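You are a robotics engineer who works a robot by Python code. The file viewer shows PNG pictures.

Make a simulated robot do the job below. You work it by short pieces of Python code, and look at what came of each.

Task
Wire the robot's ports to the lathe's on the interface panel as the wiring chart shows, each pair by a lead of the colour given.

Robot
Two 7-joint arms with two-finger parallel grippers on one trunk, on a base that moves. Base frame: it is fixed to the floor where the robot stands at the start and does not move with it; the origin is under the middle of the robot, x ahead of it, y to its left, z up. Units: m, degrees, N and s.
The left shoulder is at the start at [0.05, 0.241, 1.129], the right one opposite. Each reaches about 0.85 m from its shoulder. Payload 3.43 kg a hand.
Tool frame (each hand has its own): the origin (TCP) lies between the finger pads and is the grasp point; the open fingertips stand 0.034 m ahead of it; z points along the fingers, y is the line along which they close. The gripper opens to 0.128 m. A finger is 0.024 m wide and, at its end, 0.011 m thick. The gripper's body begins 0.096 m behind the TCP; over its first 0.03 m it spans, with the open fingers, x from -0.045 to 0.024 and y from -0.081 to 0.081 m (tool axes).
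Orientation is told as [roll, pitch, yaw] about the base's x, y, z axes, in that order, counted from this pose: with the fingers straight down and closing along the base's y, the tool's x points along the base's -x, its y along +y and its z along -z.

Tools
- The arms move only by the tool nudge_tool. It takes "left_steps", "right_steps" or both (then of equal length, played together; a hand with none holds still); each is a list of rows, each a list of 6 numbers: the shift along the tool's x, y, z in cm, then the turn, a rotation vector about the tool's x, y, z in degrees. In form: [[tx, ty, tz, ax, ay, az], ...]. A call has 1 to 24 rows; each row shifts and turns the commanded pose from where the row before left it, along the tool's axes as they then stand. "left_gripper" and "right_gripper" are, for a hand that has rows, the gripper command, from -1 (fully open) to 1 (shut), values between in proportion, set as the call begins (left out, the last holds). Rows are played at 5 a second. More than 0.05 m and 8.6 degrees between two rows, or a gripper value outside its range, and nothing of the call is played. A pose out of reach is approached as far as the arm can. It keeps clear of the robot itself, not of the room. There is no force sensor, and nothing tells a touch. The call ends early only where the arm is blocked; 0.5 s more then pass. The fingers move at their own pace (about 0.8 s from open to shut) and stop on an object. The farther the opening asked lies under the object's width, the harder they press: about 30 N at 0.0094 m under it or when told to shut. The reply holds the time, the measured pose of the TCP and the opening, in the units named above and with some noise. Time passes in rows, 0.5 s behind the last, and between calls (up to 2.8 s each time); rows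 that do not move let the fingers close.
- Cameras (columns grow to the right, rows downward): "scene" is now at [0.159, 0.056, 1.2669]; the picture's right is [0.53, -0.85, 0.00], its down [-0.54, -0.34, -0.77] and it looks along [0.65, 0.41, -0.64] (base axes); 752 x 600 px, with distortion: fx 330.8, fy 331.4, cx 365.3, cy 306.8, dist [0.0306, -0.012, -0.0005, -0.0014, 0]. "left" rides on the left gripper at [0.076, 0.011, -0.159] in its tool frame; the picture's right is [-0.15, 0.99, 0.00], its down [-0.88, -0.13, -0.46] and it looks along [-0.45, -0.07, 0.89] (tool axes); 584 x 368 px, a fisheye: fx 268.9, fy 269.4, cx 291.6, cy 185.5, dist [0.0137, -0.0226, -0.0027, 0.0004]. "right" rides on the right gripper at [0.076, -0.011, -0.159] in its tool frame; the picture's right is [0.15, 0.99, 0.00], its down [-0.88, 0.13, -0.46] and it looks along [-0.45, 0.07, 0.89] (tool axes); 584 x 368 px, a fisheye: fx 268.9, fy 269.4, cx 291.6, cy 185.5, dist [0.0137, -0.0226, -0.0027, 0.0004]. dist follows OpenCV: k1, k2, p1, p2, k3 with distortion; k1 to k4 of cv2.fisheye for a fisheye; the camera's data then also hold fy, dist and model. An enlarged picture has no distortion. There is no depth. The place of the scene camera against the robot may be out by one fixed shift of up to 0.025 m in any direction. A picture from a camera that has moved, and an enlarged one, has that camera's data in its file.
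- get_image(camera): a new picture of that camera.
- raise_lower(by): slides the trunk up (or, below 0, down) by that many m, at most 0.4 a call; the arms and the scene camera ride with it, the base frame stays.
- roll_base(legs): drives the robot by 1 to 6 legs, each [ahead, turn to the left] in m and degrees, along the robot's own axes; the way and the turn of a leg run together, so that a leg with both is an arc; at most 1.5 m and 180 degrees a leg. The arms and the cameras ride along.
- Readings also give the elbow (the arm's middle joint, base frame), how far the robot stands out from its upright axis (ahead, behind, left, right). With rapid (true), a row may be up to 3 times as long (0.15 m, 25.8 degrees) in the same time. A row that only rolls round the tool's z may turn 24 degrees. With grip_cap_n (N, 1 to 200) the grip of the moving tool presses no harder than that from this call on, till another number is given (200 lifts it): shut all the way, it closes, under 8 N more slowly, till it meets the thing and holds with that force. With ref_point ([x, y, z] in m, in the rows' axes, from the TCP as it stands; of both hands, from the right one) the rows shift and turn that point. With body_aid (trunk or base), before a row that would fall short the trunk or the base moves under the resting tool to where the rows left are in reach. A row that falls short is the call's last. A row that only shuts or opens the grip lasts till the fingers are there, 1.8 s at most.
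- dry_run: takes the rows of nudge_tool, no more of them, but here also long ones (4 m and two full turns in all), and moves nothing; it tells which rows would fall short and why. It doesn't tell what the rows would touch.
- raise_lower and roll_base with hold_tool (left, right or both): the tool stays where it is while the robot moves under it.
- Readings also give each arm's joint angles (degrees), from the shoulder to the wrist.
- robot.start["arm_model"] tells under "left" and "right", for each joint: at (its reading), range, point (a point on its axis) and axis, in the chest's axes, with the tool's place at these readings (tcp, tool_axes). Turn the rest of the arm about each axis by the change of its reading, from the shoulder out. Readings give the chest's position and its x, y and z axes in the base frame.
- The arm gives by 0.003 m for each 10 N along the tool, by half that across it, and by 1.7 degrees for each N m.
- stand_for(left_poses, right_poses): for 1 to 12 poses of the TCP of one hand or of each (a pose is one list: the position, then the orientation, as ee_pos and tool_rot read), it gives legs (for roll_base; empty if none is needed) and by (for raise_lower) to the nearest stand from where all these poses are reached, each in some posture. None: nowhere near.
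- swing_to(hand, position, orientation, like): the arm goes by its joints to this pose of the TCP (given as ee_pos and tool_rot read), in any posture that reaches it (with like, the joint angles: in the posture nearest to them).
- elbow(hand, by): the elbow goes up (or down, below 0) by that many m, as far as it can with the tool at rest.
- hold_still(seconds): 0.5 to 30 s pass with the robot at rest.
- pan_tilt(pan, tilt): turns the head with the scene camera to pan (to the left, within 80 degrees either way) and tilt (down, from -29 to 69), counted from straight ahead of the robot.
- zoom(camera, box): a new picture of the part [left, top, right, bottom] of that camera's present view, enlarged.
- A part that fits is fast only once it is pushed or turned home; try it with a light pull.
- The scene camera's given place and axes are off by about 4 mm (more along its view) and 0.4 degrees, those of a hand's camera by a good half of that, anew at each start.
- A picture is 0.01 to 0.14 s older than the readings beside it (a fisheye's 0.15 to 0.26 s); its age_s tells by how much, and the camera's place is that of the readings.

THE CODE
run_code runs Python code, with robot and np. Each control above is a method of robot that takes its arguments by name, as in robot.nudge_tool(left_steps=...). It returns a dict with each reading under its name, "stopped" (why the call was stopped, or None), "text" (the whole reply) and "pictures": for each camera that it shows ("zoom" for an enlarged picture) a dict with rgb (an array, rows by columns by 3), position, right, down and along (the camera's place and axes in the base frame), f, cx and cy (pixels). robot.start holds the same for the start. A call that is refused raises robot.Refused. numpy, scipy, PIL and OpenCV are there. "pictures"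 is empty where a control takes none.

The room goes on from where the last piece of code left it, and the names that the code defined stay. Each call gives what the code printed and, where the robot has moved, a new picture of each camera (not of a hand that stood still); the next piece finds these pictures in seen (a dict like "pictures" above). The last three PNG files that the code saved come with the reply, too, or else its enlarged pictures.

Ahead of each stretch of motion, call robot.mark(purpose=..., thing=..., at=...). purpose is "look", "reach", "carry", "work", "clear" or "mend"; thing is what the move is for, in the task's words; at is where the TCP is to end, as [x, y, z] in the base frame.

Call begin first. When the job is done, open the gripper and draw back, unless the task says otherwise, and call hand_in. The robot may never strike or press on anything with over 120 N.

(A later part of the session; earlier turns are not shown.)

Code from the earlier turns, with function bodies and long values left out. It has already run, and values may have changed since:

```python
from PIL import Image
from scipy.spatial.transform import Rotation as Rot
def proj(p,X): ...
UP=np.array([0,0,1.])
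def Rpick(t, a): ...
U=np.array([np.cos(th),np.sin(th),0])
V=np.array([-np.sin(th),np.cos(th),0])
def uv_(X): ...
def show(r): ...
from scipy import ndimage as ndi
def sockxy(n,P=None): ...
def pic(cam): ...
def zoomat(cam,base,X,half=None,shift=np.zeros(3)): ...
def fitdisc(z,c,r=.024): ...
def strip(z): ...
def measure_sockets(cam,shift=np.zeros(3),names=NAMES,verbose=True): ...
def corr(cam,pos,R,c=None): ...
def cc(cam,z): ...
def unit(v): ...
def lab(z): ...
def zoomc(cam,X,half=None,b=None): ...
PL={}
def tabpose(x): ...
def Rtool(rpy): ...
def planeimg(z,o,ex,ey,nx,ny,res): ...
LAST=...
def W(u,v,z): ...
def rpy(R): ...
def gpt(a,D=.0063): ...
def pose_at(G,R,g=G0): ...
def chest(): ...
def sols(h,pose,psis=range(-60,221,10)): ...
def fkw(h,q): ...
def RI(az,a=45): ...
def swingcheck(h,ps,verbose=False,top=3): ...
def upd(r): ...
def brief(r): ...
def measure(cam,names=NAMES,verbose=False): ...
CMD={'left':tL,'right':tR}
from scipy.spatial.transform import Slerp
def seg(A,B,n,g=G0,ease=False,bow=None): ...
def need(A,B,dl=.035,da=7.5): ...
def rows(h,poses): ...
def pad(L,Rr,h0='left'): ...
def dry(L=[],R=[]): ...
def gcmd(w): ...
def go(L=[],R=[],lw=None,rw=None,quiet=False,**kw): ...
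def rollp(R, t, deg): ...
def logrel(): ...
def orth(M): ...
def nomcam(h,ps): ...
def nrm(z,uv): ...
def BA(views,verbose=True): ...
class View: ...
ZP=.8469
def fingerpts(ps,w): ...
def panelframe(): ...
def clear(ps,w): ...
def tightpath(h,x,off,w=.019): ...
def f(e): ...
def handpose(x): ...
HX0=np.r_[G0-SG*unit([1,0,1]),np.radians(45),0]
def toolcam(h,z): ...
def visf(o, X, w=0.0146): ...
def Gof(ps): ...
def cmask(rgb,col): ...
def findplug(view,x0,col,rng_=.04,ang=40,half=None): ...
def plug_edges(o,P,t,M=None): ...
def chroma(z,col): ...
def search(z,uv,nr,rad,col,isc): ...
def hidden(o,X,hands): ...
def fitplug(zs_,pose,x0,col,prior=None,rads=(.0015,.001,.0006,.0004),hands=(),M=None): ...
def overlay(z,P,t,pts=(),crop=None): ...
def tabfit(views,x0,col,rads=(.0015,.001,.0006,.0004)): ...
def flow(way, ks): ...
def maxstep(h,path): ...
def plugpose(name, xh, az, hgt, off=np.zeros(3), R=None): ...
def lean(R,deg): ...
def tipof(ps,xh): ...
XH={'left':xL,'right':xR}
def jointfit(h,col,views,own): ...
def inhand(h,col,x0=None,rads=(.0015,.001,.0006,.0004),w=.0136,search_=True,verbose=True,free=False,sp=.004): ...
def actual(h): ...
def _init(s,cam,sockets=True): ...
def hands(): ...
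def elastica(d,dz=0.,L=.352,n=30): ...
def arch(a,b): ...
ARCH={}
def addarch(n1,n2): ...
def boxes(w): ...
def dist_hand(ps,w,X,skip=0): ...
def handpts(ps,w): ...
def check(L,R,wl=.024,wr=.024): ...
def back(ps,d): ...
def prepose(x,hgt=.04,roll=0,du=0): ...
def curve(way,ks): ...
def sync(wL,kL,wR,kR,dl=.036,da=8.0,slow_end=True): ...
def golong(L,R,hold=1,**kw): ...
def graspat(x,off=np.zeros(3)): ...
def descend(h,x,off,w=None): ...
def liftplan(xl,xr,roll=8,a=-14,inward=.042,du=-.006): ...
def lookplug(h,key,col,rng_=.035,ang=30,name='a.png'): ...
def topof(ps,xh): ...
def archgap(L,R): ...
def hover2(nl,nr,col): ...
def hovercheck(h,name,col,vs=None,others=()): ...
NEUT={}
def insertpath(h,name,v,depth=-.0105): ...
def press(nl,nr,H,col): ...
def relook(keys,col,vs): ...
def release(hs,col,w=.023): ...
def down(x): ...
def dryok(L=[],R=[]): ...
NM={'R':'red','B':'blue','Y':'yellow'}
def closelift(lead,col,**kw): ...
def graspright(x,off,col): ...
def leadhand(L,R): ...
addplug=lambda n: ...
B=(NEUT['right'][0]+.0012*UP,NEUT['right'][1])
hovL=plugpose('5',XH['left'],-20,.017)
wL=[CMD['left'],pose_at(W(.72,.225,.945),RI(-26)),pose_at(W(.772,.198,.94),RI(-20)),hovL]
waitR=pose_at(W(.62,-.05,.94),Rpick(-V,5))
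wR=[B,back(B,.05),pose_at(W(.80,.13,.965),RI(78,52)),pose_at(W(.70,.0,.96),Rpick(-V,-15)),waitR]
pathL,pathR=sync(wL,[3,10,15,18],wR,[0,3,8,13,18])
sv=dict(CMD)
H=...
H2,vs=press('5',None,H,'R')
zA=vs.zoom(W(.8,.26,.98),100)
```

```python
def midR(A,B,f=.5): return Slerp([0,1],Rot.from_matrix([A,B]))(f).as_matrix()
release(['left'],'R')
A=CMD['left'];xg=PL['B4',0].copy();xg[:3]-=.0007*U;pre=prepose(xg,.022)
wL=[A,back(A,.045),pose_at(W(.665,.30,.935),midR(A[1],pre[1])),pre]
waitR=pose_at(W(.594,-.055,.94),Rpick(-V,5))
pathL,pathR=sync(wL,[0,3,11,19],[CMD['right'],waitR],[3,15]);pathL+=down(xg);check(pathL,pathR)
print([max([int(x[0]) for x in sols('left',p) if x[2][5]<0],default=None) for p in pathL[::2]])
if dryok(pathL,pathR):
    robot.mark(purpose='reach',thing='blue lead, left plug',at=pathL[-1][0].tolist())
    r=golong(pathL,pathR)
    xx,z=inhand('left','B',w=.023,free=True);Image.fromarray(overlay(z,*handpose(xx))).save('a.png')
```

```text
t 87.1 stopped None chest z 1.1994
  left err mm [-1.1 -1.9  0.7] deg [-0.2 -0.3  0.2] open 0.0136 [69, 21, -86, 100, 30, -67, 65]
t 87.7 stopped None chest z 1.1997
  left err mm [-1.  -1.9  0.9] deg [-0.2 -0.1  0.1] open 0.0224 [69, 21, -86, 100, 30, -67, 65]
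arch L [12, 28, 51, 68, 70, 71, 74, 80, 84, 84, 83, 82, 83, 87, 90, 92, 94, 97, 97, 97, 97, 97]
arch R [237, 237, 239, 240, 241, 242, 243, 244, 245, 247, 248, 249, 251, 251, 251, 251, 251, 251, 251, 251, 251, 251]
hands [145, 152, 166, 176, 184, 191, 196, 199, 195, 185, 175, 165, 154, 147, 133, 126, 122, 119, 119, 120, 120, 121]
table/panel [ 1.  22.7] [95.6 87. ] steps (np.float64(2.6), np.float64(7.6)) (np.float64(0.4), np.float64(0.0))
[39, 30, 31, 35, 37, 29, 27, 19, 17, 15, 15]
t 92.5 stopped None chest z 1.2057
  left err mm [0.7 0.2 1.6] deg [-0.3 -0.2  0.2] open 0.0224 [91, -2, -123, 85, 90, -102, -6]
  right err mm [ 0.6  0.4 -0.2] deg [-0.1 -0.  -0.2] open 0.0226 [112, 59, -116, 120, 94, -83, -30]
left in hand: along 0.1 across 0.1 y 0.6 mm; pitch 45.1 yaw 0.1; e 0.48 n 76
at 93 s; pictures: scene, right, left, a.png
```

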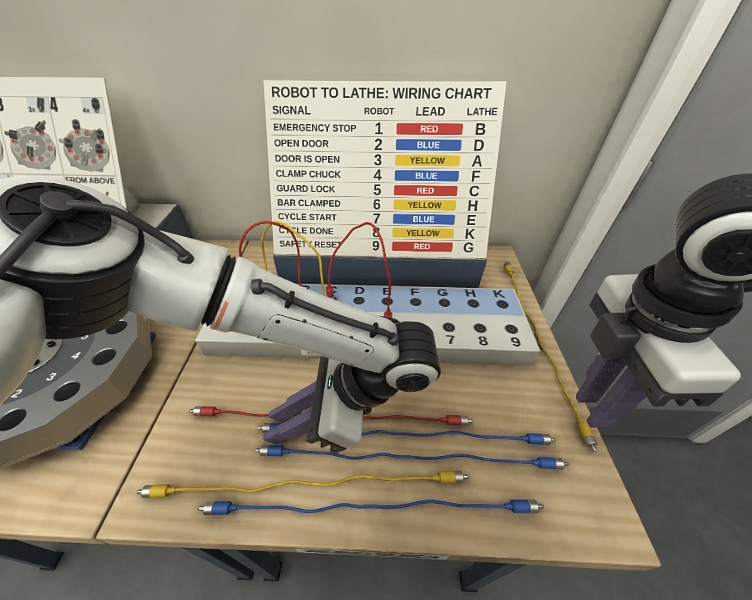

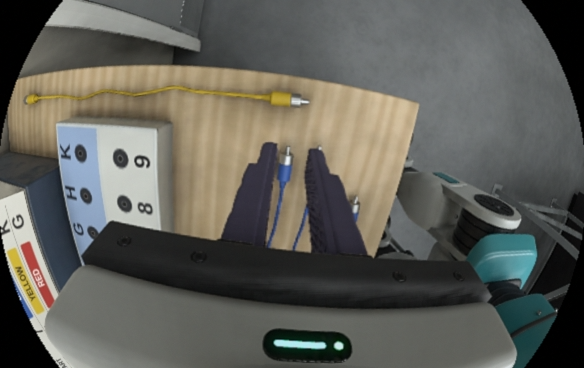

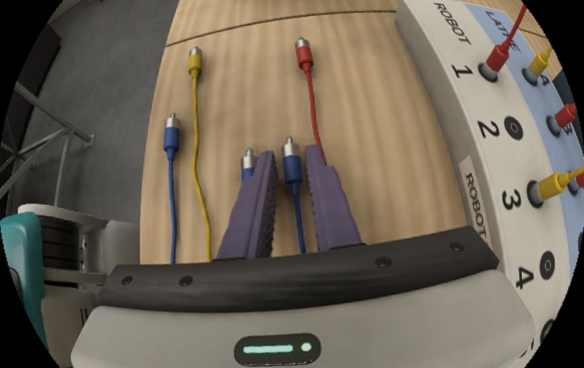

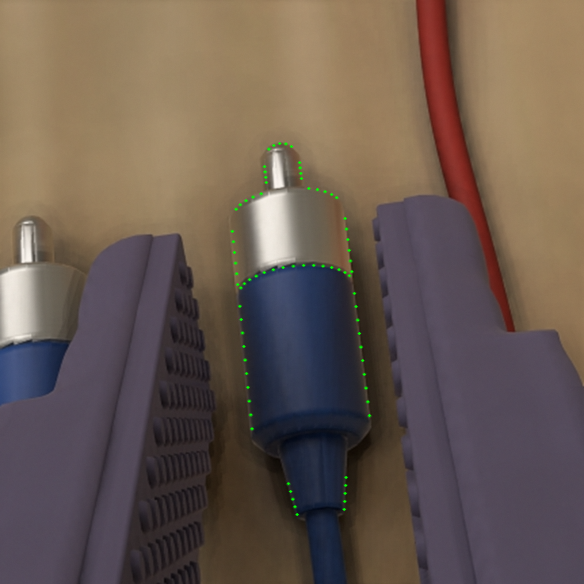

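```python
ACR={'left':0.,'right':0.}
def inhand(h,col,x0=None,rads=(.0015,.001,.0006,.0004),w=.0136,search_=True,verbose=True,free=False,sp=.004,sa=.0003):
    t0=unit([1,0,1]);n0=unit([1,0,-1]);H0=HX0[:3]+ACR[h]*n0
    x0=np.r_[H0,HX0[3:]] if x0 is None else np.array(x0)
    b=toolcam(h,pic(h));P,t=handpose(x0)
    z=toolcam(h,zoomat(h,b,P-.012*t,half=46));hs=[((np.zeros(3),np.eye(3)),w)]
    if search_:
        m=cmask(z['rgb'],col);best=(-1e9,)
        for ds in np.arange(-.012,.0121,.0005):
            for dy in (np.arange(-.006,.0061,.001) if free else [0]):
                Q=P+ds*t+[0,dy,0];e1=unit((z['position']-Q)-t*((z['position']-Q)@t));e2=np.cross(t,e1)
                pts=lambda ss,ls:np.array([Q+s*t+np.sqrt(max(0,.0073**2-l*l))*e1+l*e2 for s in ss for l in ls])
                sm=lambda X:ndi.map_coordinates(m,proj(z,X)[:,::-1].T,order=0,mode='nearest').mean()
                sc=sm(pts(np.linspace(-.024,-.0115,12),(-.006,-.003,0,.003,.006)))-sm(pts(np.linspace(-.0105,-.002,9),(-.003,0,.003)))
                if sc>best[0]: best=(sc,Q)
        x0[:3]=best[1]
    x,e,n,s=fitplug([z],handpose,x0,col,prior=lambda x:np.r_[(x[:3]-H0)@n0/sa,x[1]/(.01 if free else .001),(x[3]-HX0[3])/sp,x[4]/(.1 if free else .005)],rads=rads,hands=hs)
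    d=x[:3]-HX0[:3]
    if verbose: print(h,'in hand: along %.1f across %.1f y %.1f mm; pitch %.1f yaw %.1f; e %.2f n %d'%(d@t0*1e3,d@n0*1e3,d[1]*1e3,*np.degrees(x[3:]),e,n))
    return x,z
def depthcheck(h):
    v=View(h);tp=v.tool();a=ZP-Gof(tp)[2];rd=ZP-Gof((np.array(LAST[h+'_ee_pos']),CMD[h][1]))[2]
    print(h,'across by sockets (%s) %.1f, by reading %.1f'%(''.join(v.obs),a*1e3,rd*1e3))
    ACR[h]=(.7*a+.3*rd) if len(v.obs)>=2 else .6*rd
depthcheck('left')
x,off=closelift('B4','B',roll=2,du=0,inward=.034)
```

```text
left across by sockets (24) -1.7, by reading -1.6
t 93.3 stopped None chest z 1.2057
  left err mm [0.7 0.1 1.5] deg [-0.3 -0.3  0.1] open 0.0137 [91, -2, -123, 85, 90, -102, -6]
left in hand: along 1.1 across -1.6 y 0.1 mm; pitch 45.0 yaw 0.5; e 0.62 n 48
arch L [98, 99, 100, 102, 103, 104, 106, 101, 98, 98]
arch R [251, 248, 224, 202, 181, 162, 147, 136, 127, 117]
hands [131, 145, 137, 121, 118, 130, 136, 133, 124, 102]
table/panel [14.8 56.4] [41.  64.6] steps (np.float64(1.5), np.float64(7.8)) (np.float64(1.3), np.float64(7.0))
t 95.7 stopped None chest z 1.2019
  left err mm [ 0.3 -0.5  0.8] deg [-0.3 -0.1 -0.2] open 0.0137 [93, 46, -103, 116, 91, -66, -24]
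  right err mm [ 0.9 -0.1 -0.2] deg [-0.4  0.  -0.3] open 0.0226 [99, 15, -124, 102, 90, -103, -4]
('B4', 1) [ 0.594 -0.048  0.847] yaw -92.6 moved [-0.753 -3.891  0.006] e 0.77 n 76 789GHK off [ 0.016 -1.076  0.375]
at 96 s; pictures: scene, right, left, b.png, a.png
```

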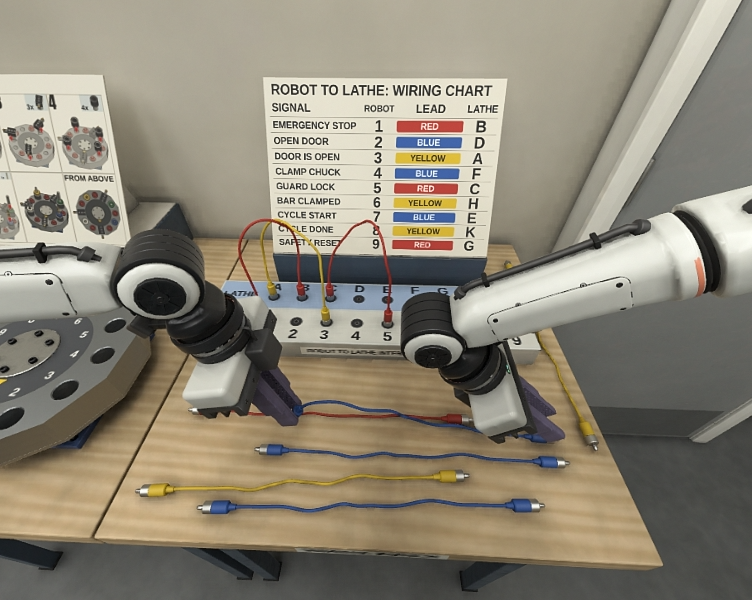

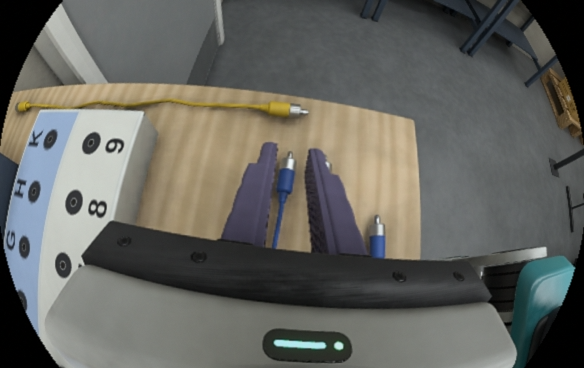

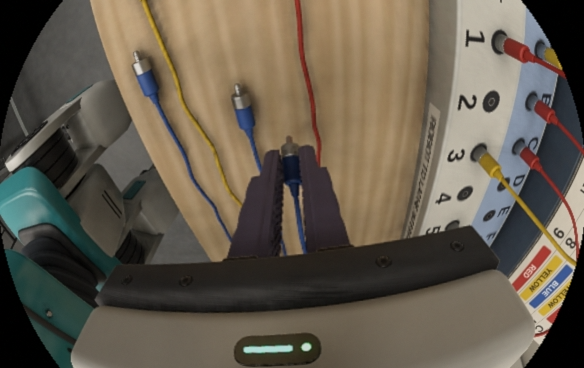

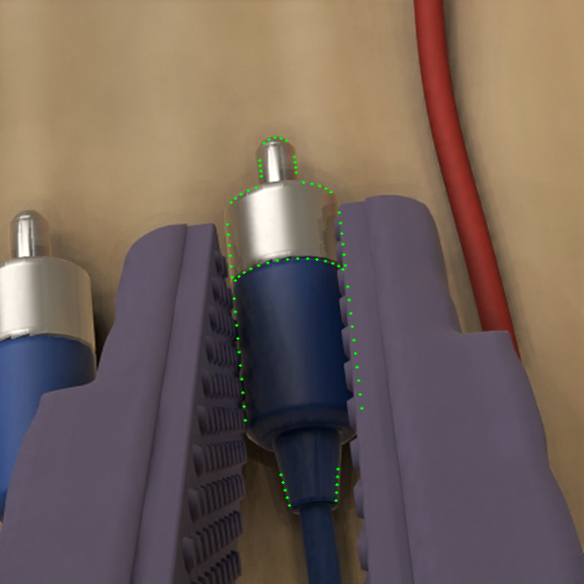

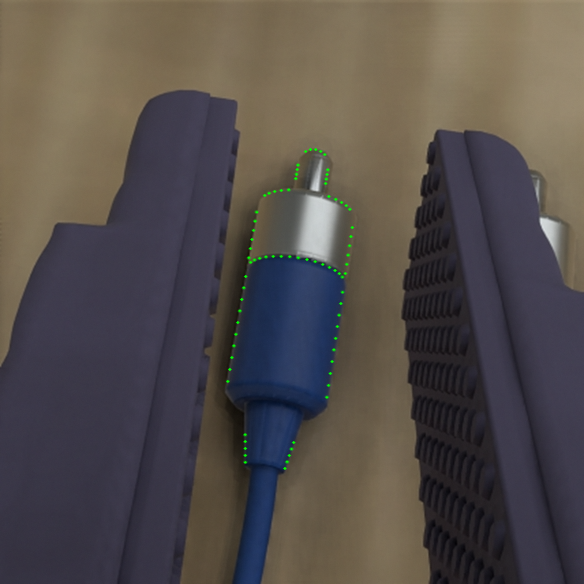

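```python
def graspright(x,off,col):
    r=go(R=descend('right',x,off));r=go(R=[CMD['right']],rw=0);assert .012<r['right_opening']<.0155
    depthcheck('right')
    XH['right'],z=inhand('right',col);Image.fromarray(overlay(z,*handpose(XH['right']))).save('a.png')
graspright(x,off,'B')
def plusplan(nl,nr,azl,azr,key):
    hovL=plugpose(nl,XH['left'],azl,.017);hovR=plugpose(nr,XH['right'],azr,.017)
    vL=sockxy(nl)@V;vR=sockxy(nr)@V
    A=CMD['right'];P,t=tabpose(PL[key]);g=uv_(Gof(A))
    wR=[A,pose_at(Gof(A)-.008*t+.022*UP,Rpick(t,38)),pose_at(W(g[0]+.07,.5*g[1]+.5*(vR-.15),.955),Rpick(-V,-15)),pose_at(W(.80,vR-.125,.985),RI(azr+3)),pose_at(W(.865,vR-.055,.985),RI(azr)),pose_at(W(.85,vR-.008,.96),RI(azr)),hovR]
    A=CMD['left'];gl=uv_(Gof(A))
    wL=[A,pose_at(Gof(A)+.006*UP,A[1]),pose_at(W(gl[0]+.03,.7*gl[1]+.3*(vL-.02),.95),RI(-65,55)),pose_at(W(.69,vL-.02,.985),RI(azl-15)),pose_at(W(.745,vL,.985),RI(azl)),pose_at(W(.772,vL,.96),RI(azl)),hovL]
    ks=[0,2,9,15,19,22,24]
    pathL,pathR=sync(wL,ks,wR,ks);check(pathL,pathR,.0146,.0146);archgap(pathL,pathR);leadhand(pathL,pathR);print(dryok(pathL,pathR))
    return pathL,pathR
pathL,pathR=plusplan('2','D',-15,80,('B4',1))
```

```text
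t 97.1 stopped None chest z 1.2077
  right err mm [ 0.1  0.9 -0.4] deg [-0.2  0.  -0.2] open 0.0226 [94, 13, -127, 97, 88, -98, -2]
t 97.9 stopped None chest z 1.2077
  right err mm [ 0.   1.  -0.3] deg [-0.2  0.  -0.2] open 0.0137 [94, 13, -127, 97, 88, -98, -2]
right across by sockets (6789K) 1.0, by reading 0.6
right in hand: along 1.1 across 0.9 y -0.2 mm; pitch 45.0 yaw 0.1; e 0.55 n 44
arch L [99, 99, 98, 98, 100, 101, 102, 104, 108, 114, 114, 104, 93, 81, 66, 51, 43, 38, 34, 32]
arch R [119, 127, 139, 154, 164, 175, 184, 187, 165, 140, 114, 92, 68, 49, 51, 61, 50, 36, 24, 16]
hands [113, 139, 177, 222, 251, 275, 292, 283, 270, 257, 244, 231, 218, 205, 194, 177, 142, 112, 99, 95]
table/panel [51.7 24. ] [16.7 24.1] steps (np.float64(2.1), np.float64(7.8)) (np.float64(3.5), np.float64(7.8))
lead to arches ['d0.32', 'd0.32', 'd0.31', 'd0.31', 'd0.30', 158, 149, 143, 130, 117, 96, 86, 63, 48, 40, 44, 38, 30, 18, 9]
lead to hand bodies ['-', '-', '-', '-', '-', '-', '-', '-', '-', 82, 86, 88, 90, 86, 83, 79, 71, 65, 62, 61]
True
at 98 s; pictures: scene, right, a.png
```

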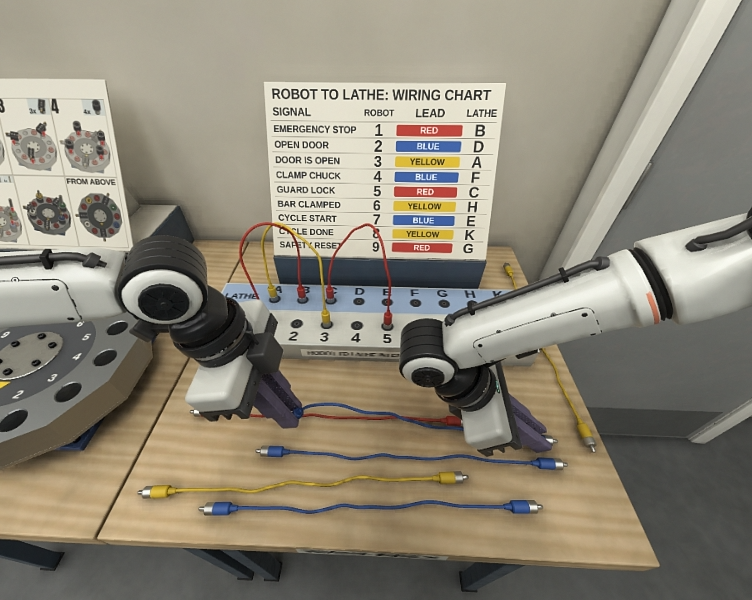

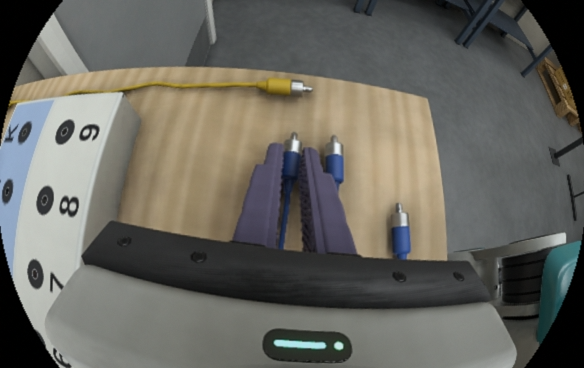

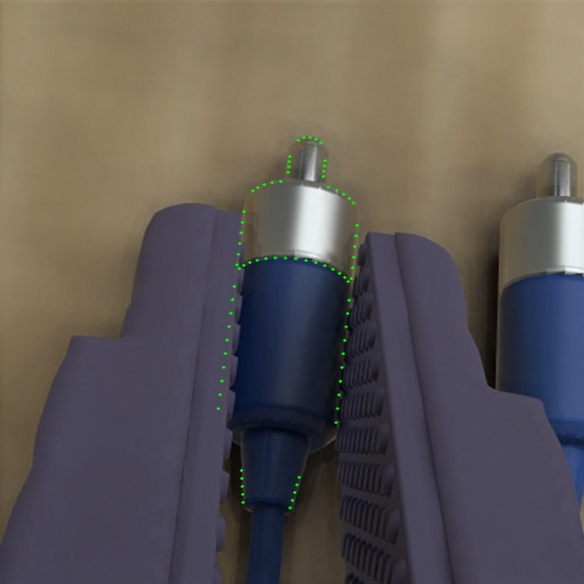

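```python
robot.mark(purpose='carry',thing='blue lead to ports 2 and D',at=pathR[-1][0].tolist())
r=golong(pathL,pathR)
H,vs=hover2('2','D','B')
Image.fromarray(vs.zoom(W(.8,.28,.98),100)['rgb']).save('c.png')
```

```text
t 102.5 stopped None chest z 1.1965
  left err mm [1.2 0.2 0.7] deg [-0.1 -0.  -0.4] open 0.0137 [81, 48, -96, 113, 39, -55, 65]
  right err mm [-0.1 -2.1 -0.2] deg [-0.1  0.  -0.1] open 0.0137 [82, 16, -94, 49, 127, -53, -61]
left in hand: along 1.0 across -1.4 y -0.1 mm; pitch 44.8 yaw -0.1; e 0.82 n 46
  2 sockets 246789DEGHK tool-cmd [ 0.4 -1.2  0.6] tip-socket [-0.  -1.5  8.1] shoulder h 17.7 tilt [-0.4 -0.5]
right in hand: along 1.3 across 1.0 y -0.1 mm; pitch 44.9 yaw -0.1; e 0.89 n 45
  D sockets 46DE tool-cmd [-0.3 -1.  -1. ] tip-socket [-0.4 -1.3  6.2] shoulder h 15.8 tilt [ 0.1 -0.2]
at 103 s; pictures: scene, right, left, a.png, b.png, c.png
```

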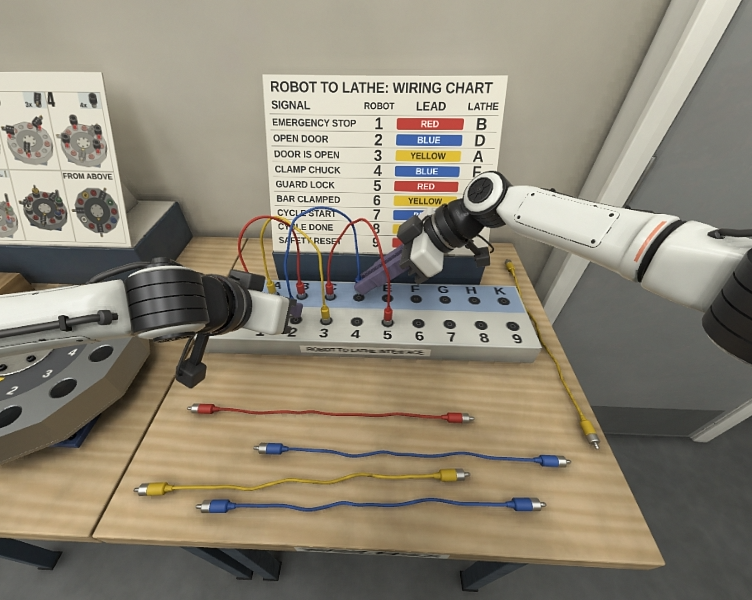

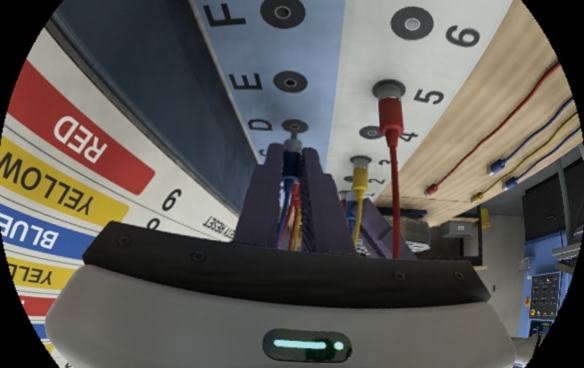

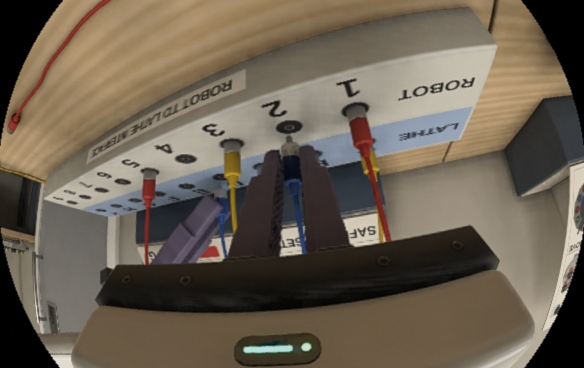

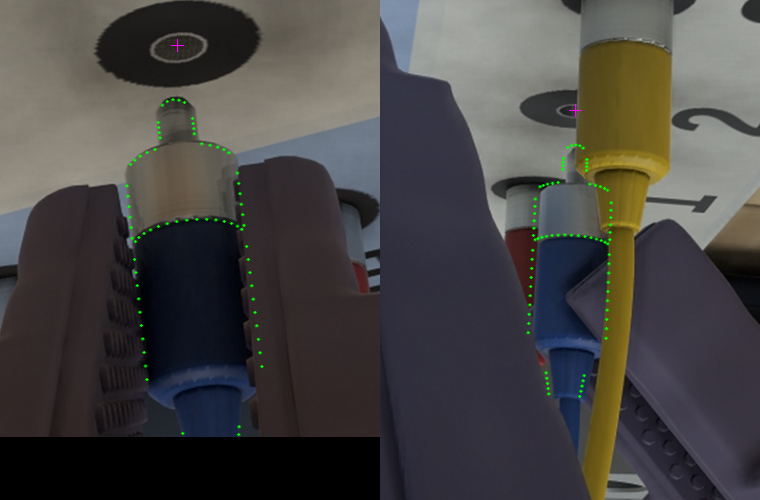

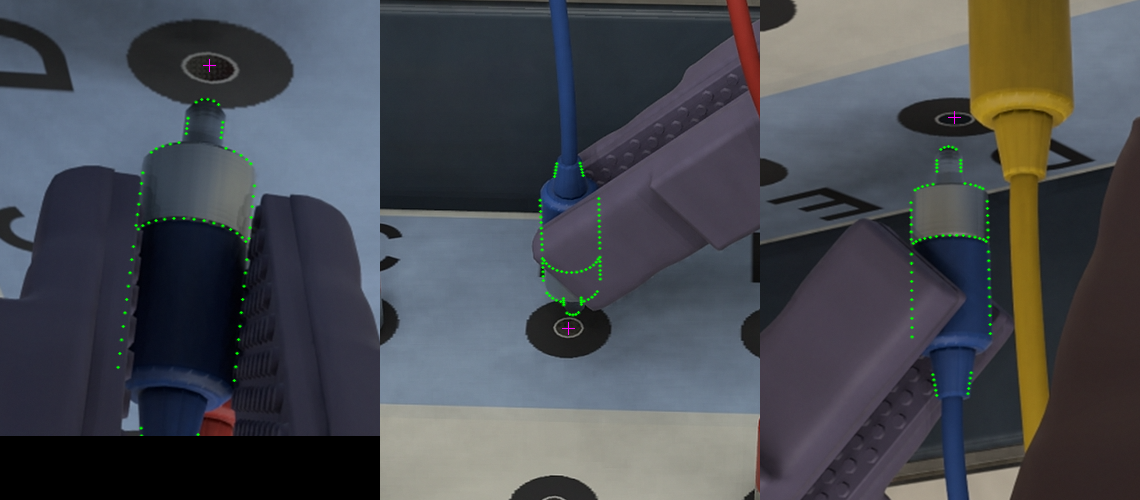

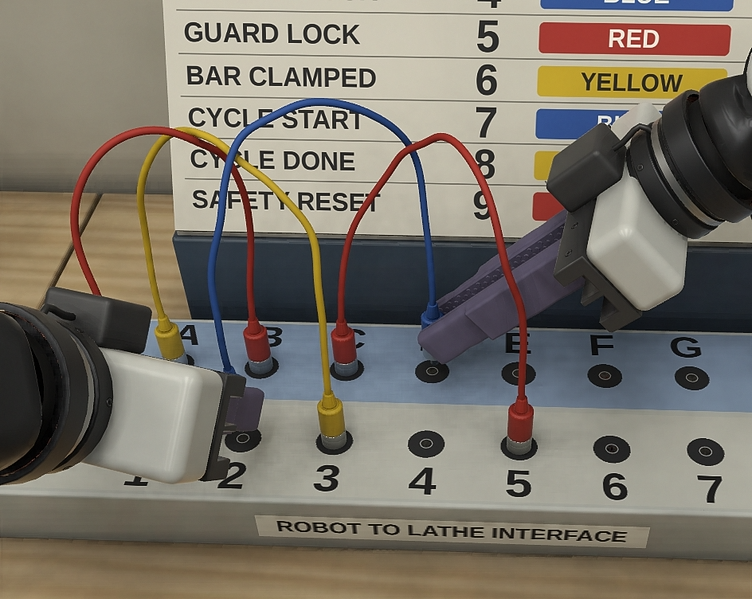

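```python
H2,vs=press('2','D',H,'B');addarch('2','D')
relook([('B3',0),('B3',1)],'B',vs)
```

```text
t 104.6 stopped None chest z 1.1962
  left err mm [ 0.8 -1.2 10.6] deg [-0.1 -1.5 -0.2] open 0.0137 [77, 48, -96, 113, 32, -54, 68]
  right err mm [-0.3 -0.4  9.1] deg [ 1.  -0.3 -0.1] open 0.0137 [79, 16, -92, 46, 127, -52, -65]
left in hand: along 1.0 across -1.5 y -0.1 mm; pitch 45.0 yaw -0.1; e 0.31 n 34
  2 sockets 4678EG tool-cmd [-0.1 -1.  10.8] tip-socket [ 0.   0.4 -9.2] shoulder h 0.4 tilt [ 1.5 -0.2]
right in hand: along 1.0 across 1.0 y -0.1 mm; pitch 44.9 yaw -0.0; e 0.44 n 33
  D sockets 6EF tool-cmd [-0.5 -0.8  9. ] tip-socket [-0.   0.3 -9.4] shoulder h 0.2 tilt [0.3 1.1]
('B3', 0) [0.563 0.381 0.847] moved [-0.325 -0.162 -0.001] 0.29 80
('B3', 1) [ 0.56  -0.049  0.847] moved [-0.057  0.091 -0.   ] 0.32 79
at 105 s; pictures: scene, right, left, a.png, b.png
```

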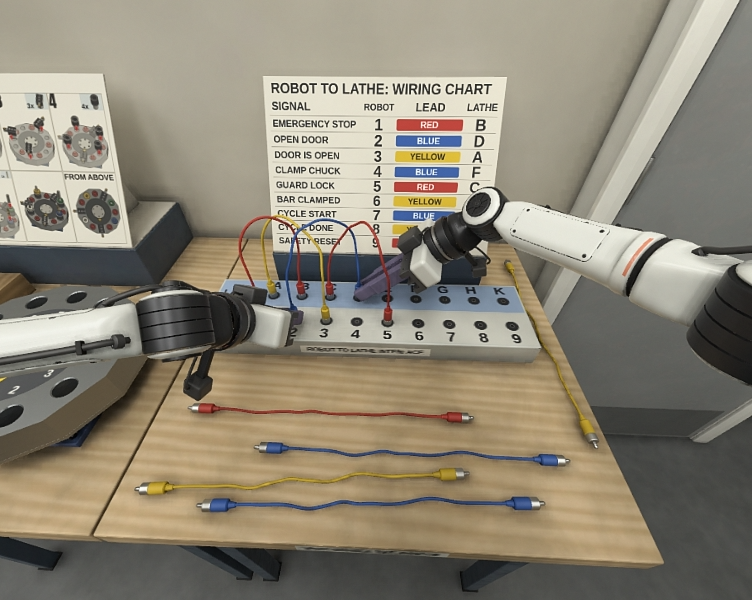

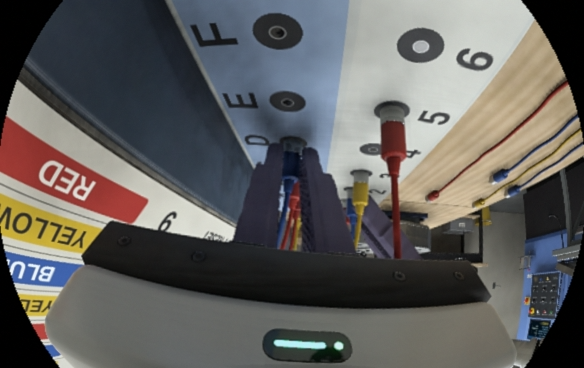

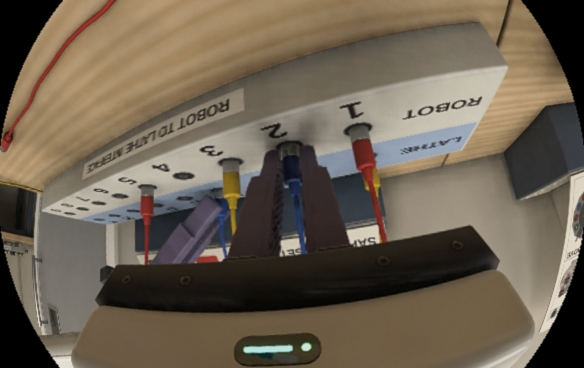

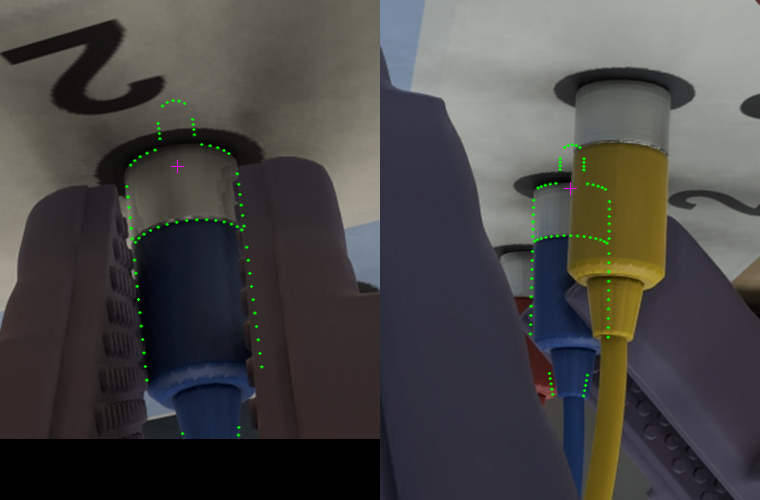

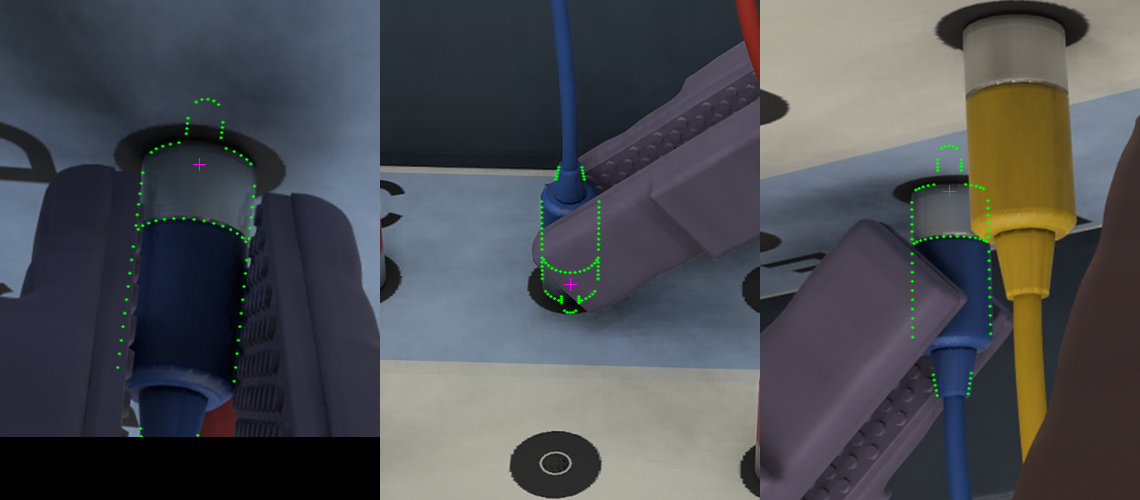

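```python
def down(x):
    B=graspat(x);return [(B[0]+d*UP,B[1]) for d in(.012,.005,.0012,-.0005)]
def nextpick(lead,col,rightmoves=True,du=0,exe=True):
    A=CMD['left'];xg=PL[lead,0].copy();xg[:3]+=du*U;pre=prepose(xg,.022)
    b=back(A,.045);gm=(Gof(b)+Gof(pre))/2;gm[2]=.94
    gm-=max(0,gm@U-.66)*U
    wL=[A,b,pose_at(gm,midR(A[1],pre[1])),pre]
    P,t=tabpose(PL[lead,1]);waitR=pose_at(P+.011*t+(.94-ZP)*UP,Rpick(t,5))
    B=CMD['right']
    if rightmoves:
        g=uv_(Gof(B));w=uv_(Gof(waitR))
        wR=[B,back(B,.05),pose_at(W(.82,g[1]-.13,.965),RI(82,52)),pose_at(W(.5*(.82+w[0]),min(g[1]-.17,.5*(g[1]-.13+w[1])),.965),Rpick(-V,-15)),waitR];kR=[0,3,8,13,18]
    else: wR=[B,waitR];kR=[3,15]
    pathL,pathR=sync(wL,[0,3,11,19],wR,kR);pathL+=down(xg);check(pathL,pathR)
    print([max([int(x[0]) for x in sols('left',p) if x[2][5]<0],default=None) for p in pathL[::2]])
    if dryok(pathL,pathR) and exe:
        robot.mark(purpose='reach',thing=NM[col]+' lead, left plug',at=pathL[-1][0].tolist())
        r=golong(pathL,pathR)
        ACR['left']=0;depthcheck('left')
        xx,z=inhand('left',col,w=.023,free=True);Image.fromarray(overlay(z,*handpose(xx))).save('a.png')
    return pathL,pathR
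release(['left','right'],'B')
_=nextpick('B3','B',exe=False)
```

```text
t 105.8 stopped None chest z 1.197
  left err mm [ 1.3 -0.9 -0.4] deg [-0.2  0.2 -0. ] open 0.0137 [78, 48, -96, 112, 36, -55, 66]
  right err mm [ 0.8 -1.7 -2.5] deg [-0.1  0.1 -0.1] open 0.0137 [80, 16, -92, 47, 126, -53, -63]
t 107.7 stopped None chest z 1.1969
  left err mm [0.3 0.1 0.4] deg [-0.2  0.2 -0. ] open 0.0224 [78, 48, -96, 113, 36, -55, 66]
  right err mm [-0.9 -1.5 -1.4] deg [-0.1  0.1 -0.1] open 0.0228 [80, 16, -92, 47, 126, -53, -63]
arch L [13, 29, 46, 57, 66, 73, 80, 88, 93, 100, 98, 99, 98, 102, 110, 120, 124, 129, 129, 129, 129, 129]
arch R [12, 25, 31, 33, 45, 60, 75, 91, 111, 130, 155, 185, 215, 234, 250, 265, 270, 270, 270, 270, 270, 270]
hands [109, 138, 173, 200, 222, 242, 259, 263, 258, 246, 228, 205, 179, 158, 142, 133, 126, 119, 119, 120, 121, 121]
table/panel [ 0.5 25.1] [72. 27.] steps (np.float64(2.3), np.float64(7.9)) (np.float64(3.6), np.float64(5.8))
[27, 20, 21, 26, 31, 28, 27, 20, 18, 15, 15]
at 108 s; pictures: scene, right, left
```

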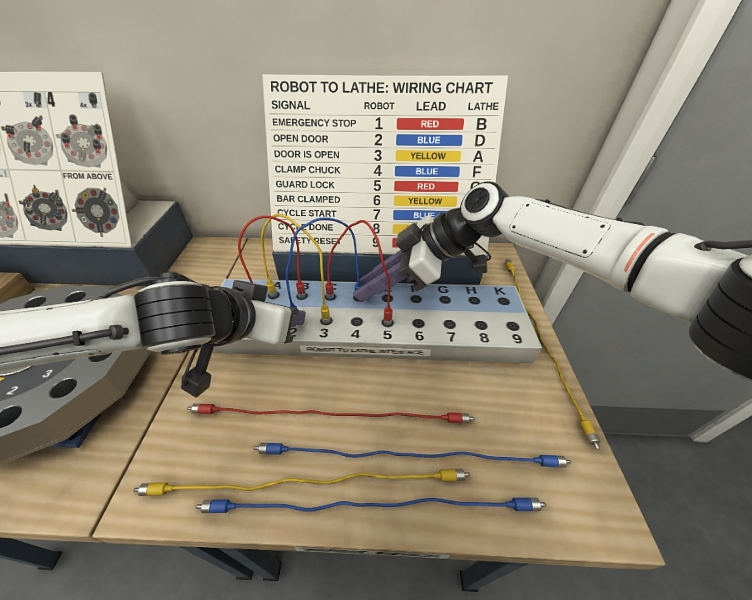

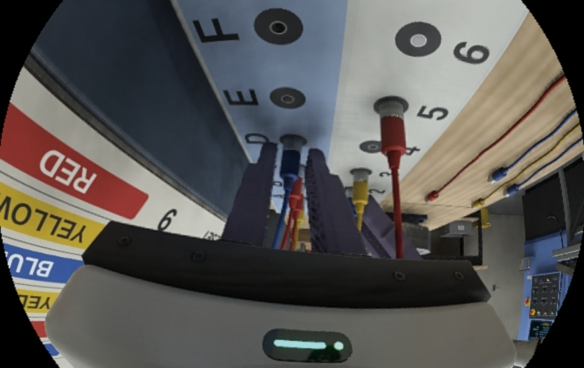

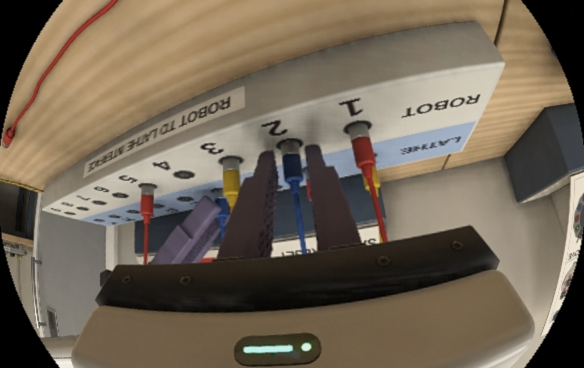

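```python
_=nextpick('B3','B')
```

```text
arch L [13, 29, 46, 57, 66, 73, 80, 88, 93, 100, 98, 99, 98, 102, 110, 120, 124, 129, 129, 129, 129, 129]
arch R [12, 25, 31, 33, 45, 60, 75, 91, 111, 130, 155, 185, 215, 234, 250, 265, 270, 270, 270, 270, 270, 270]
hands [109, 138, 173, 200, 222, 242, 259, 263, 258, 246, 228, 205, 179, 158, 142, 133, 126, 119, 119, 120, 121, 121]
table/panel [ 0.5 25.1] [72. 27.] steps (np.float64(2.3), np.float64(7.9)) (np.float64(3.6), np.float64(5.8))
[27, 20, 21, 26, 31, 28, 27, 20, 18, 15, 15]
t 112.7 stopped None chest z 1.2019
  left err mm [1.2 0.8 1.2] deg [-0.1 -0.2 -0.1] open 0.0224 [91, -2, -122, 92, 91, -103, 1]
  right err mm [-1.4  0.1  0.8] deg [ 0.   0.4 -0.1] open 0.0228 [113, 64, -115, 127, 93, -85, -27]
left across by sockets () -0.7, by reading -0.7
left in hand: along 0.6 across -0.1 y -0.7 mm; pitch 45.1 yaw -0.4; e 0.74 n 75
at 113 s; pictures: scene, right, left, a.png
```

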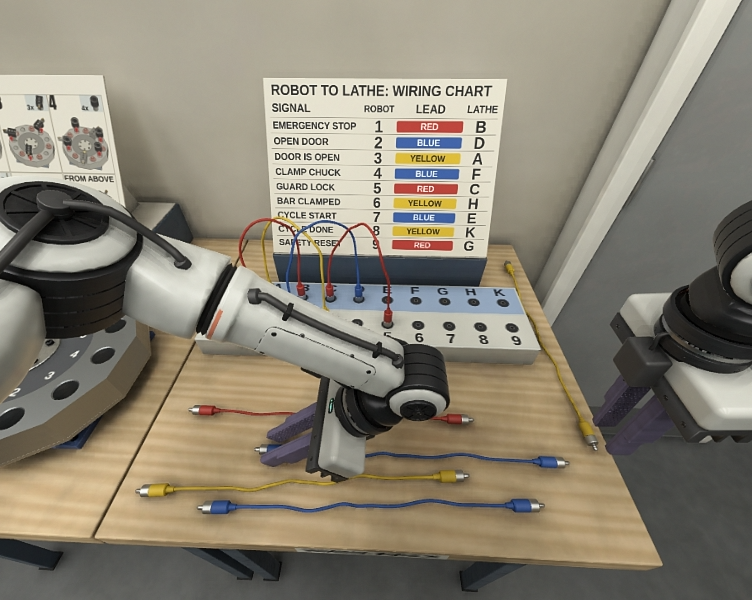

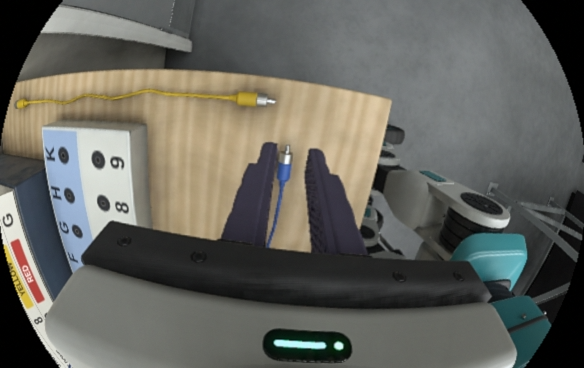

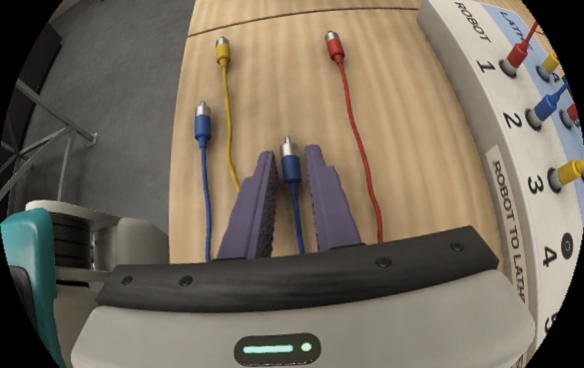

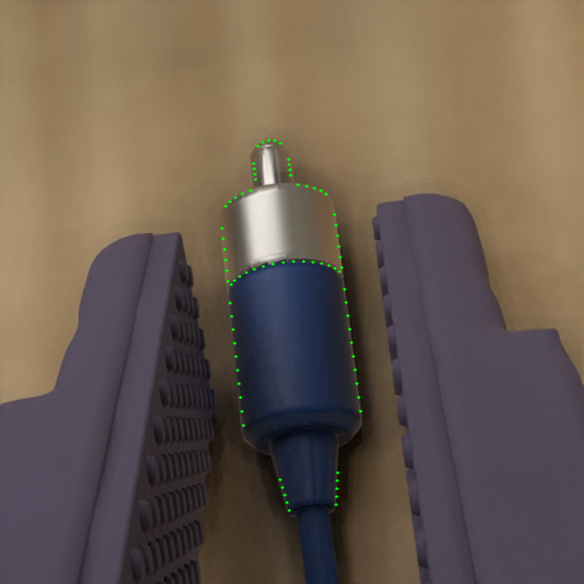

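```python
x,off=closelift('B3','B',roll=2,du=0,inward=.033)
```

```text
t 113.2 stopped None chest z 1.2019
  left err mm [1.3 0.9 1.2] deg [-0.2  0.2 -0.3] open 0.0139 [91, -2, -122, 91, 91, -103, 0]
left in hand: along 1.1 across -0.4 y 0.5 mm; pitch 45.1 yaw -0.1; e 0.67 n 47
arch L [131, 132, 133, 134, 136, 137, 137, 134, 131, 131]
arch R [270, 267, 245, 225, 205, 188, 174, 165, 157, 149]
hands [131, 145, 137, 121, 119, 131, 137, 134, 126, 104]
table/panel [14.3 71.4] [41.  85.9] steps (np.float64(1.5), np.float64(7.8)) (np.float64(1.3), np.float64(7.0))
t 115.7 stopped None chest z 1.1979
  left err mm [ 0.8 -1.2  0.1] deg [ 0.2  0.1 -0.1] open 0.0139 [95, 48, -105, 123, 89, -65, -18]
  right err mm [ 0.7 -1.7  1. ] deg [-0.1  0.1  0. ] open 0.0228 [100, 17, -124, 110, 91, -103, 2]
('B3', 1) [ 0.56  -0.052  0.847] yaw -93.2 moved [-0.697 -2.801  0.009] e 1.04 n 78 6789K off [ 0.33  -0.837  1.046]
at 116 s; pictures: scene, right, left, b.png, a.png
```

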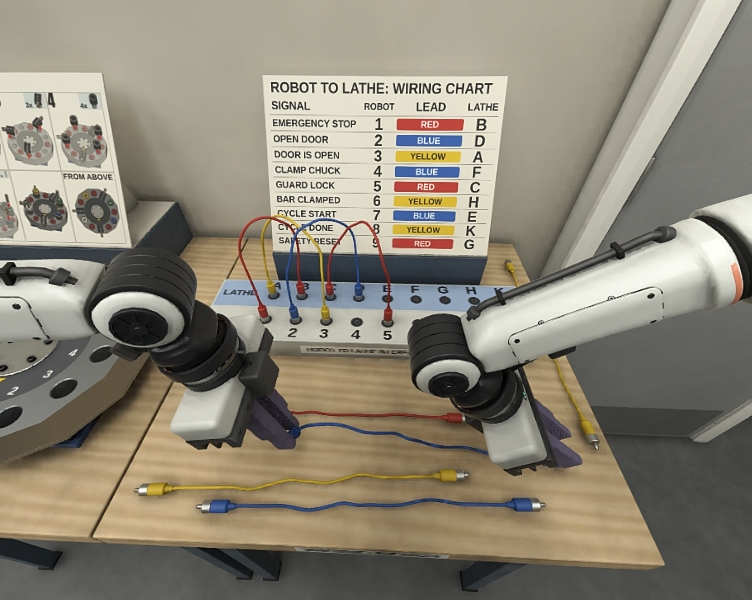

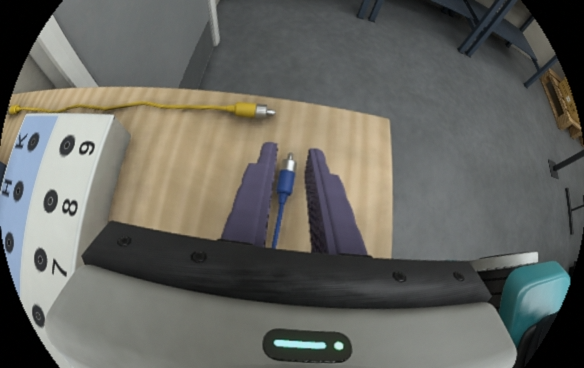

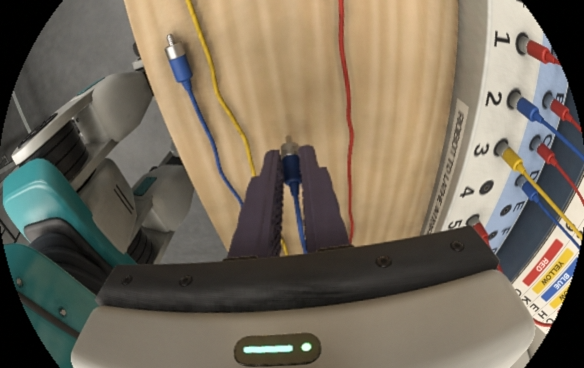

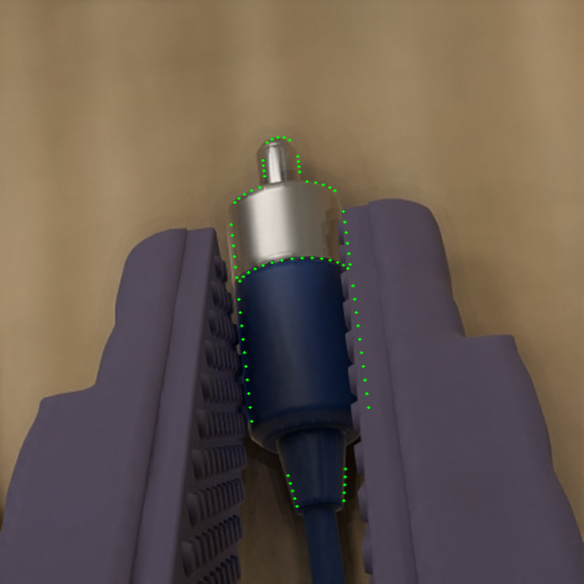

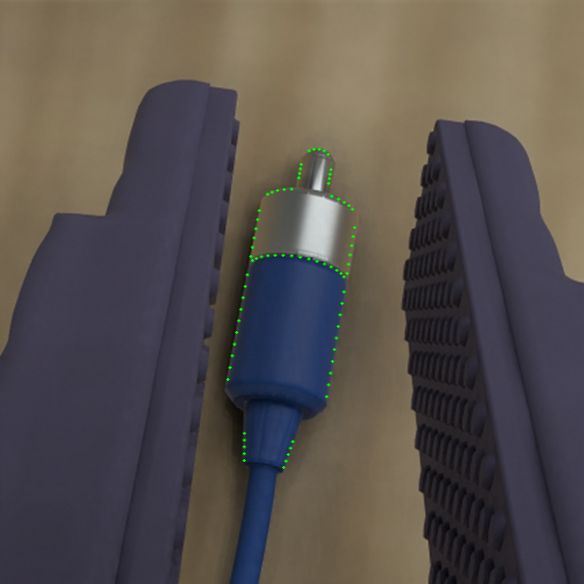

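```python
graspright(x,off,'B')
def minusplan(nr,key,azw=-35):
    hovR=plugpose(nr,XH['right'],77,.017);vR=sockxy(nr)@V
    A=CMD['right'];P,t=tabpose(PL[key]);g=uv_(Gof(A))
    wR=[A,pose_at(Gof(A)-.008*t+.022*UP,Rpick(t,38)),pose_at(W(.6*g[0]+.4*.80,.5*g[1]+.5*(vR-.115),.945),Rpick(-V,-15)),pose_at(W(.80,vR-.115,.955),RI(79)),pose_at(W(.842,vR-.025,.945),RI(77)),hovR]
    A=CMD['left'];gl=uv_(Gof(A))
    waitL=pose_at(W(.66,vR-.035,.93),RI(azw))
    wL=[A,pose_at(Gof(A)+.006*UP,A[1]),pose_at(W(.6*gl[0]+.4*.66,.6*gl[1]+.4*(vR-.035),.93),RI(-70,55)),waitL]
    pathL,pathR=sync(wL,[0,2,9,20],wR,[0,2,9,15,19,22]);check(pathL,pathR,.0146,.0146);archgap(pathL,pathR);leadhand(pathL,pathR);print(dryok(pathL,pathR))
    return pathL,pathR
pathL,pathR=minusplan('E',('B3',1))
```

```text
t 116.8 stopped None chest z 1.1979
  right err mm [ 0.  -2.3  0.5] deg [-0.1  0.3  0.2] open 0.0228 [95, 16, -126, 105, 88, -100, 4]
t 117.6 stopped None chest z 1.1978
  right err mm [ 0.1 -2.1  0.6] deg [-0.2  0.2  0.1] open 0.0137 [95, 16, -126, 105, 88, -100, 4]
right across by sockets (9) 0.8, by reading 0.4
right in hand: along -0.2 across 0.2 y 0.2 mm; pitch 45.0 yaw 0.1; e 0.49 n 39
arch L [131, 131, 130, 128, 127, 126, 127, 126, 126, 128, 128, 128, 128, 120, 115, 110, 106, 106]
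arch R [148, 155, 163, 174, 181, 189, 196, 199, 179, 160, 143, 127, 103, 77, 57, 49, 46, 40]
hands [113, 139, 173, 211, 230, 244, 247, 228, 210, 200, 195, 190, 179, 165, 157, 144, 122, 108]
table/panel [51.5 55.4] [16.4 22.8] steps (np.float64(1.6), np.float64(5.3)) (np.float64(3.5), np.float64(7.9))
lead to arches ['d0.32', 'd0.32', 'd0.30', 200, 195, 188, 177, 172, 155, 143, 131, 114, 98, 86, 68, 50, 41, 31]
lead to hand bodies ['-', '-', '-', '-', 33, 39, 45, 51, 57, 64, 72, 76, 74, 67, 59, 51, 45, 43]
True
at 118 s; pictures: scene, right, a.png
```

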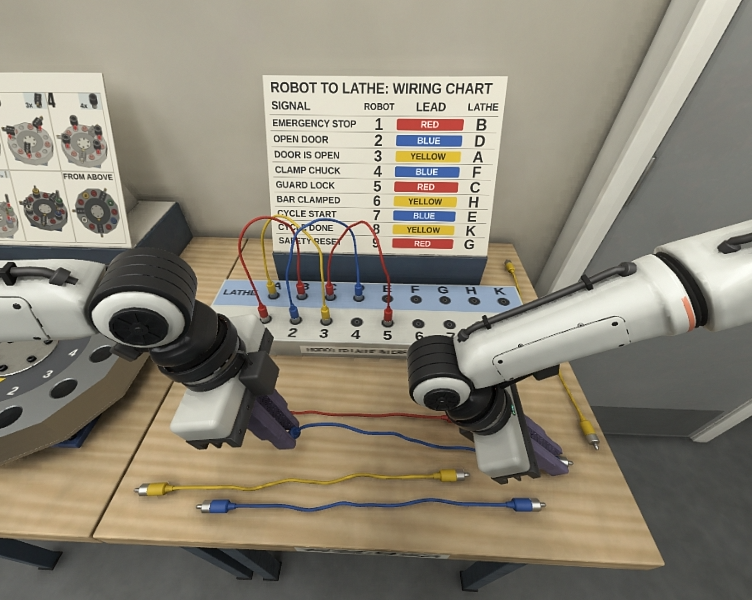

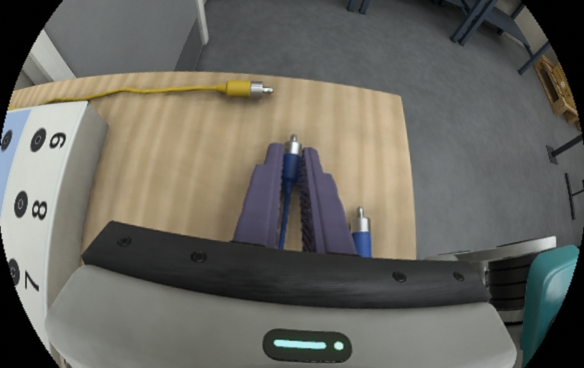

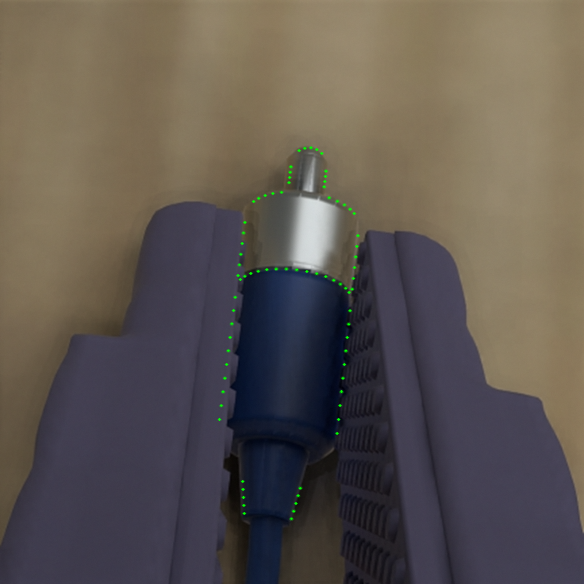

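```python
robot.mark(purpose='carry',thing='blue lead to port E',at=pathR[-1][0].tolist())
r=golong(pathL,pathR)
H,vs=hover2(None,'E','B')
```

```text
t 121.9 stopped None chest z 1.2005
  left err mm [0.5 1.5 1.2] deg [-0.3 -0.1  0.1] open 0.0139 [76, 25, -94, 122, 32, -68, 70]
  right err mm [-0.5 -1.2 -0. ] deg [0.3 0.2 0. ] open 0.0137 [83, 26, -95, 56, 129, -51, -62]
right in hand: along -0.1 across 0.3 y -0.1 mm; pitch 45.0 yaw 0.1; e 0.45 n 44
  E sockets 67EF tool-cmd [-0.8 -1.3 -0.6] tip-socket [-0.9 -1.3  6.7] shoulder h 16.3 tilt [-0.2  0.2]
at 122 s; pictures: scene, right, left, b.png
```

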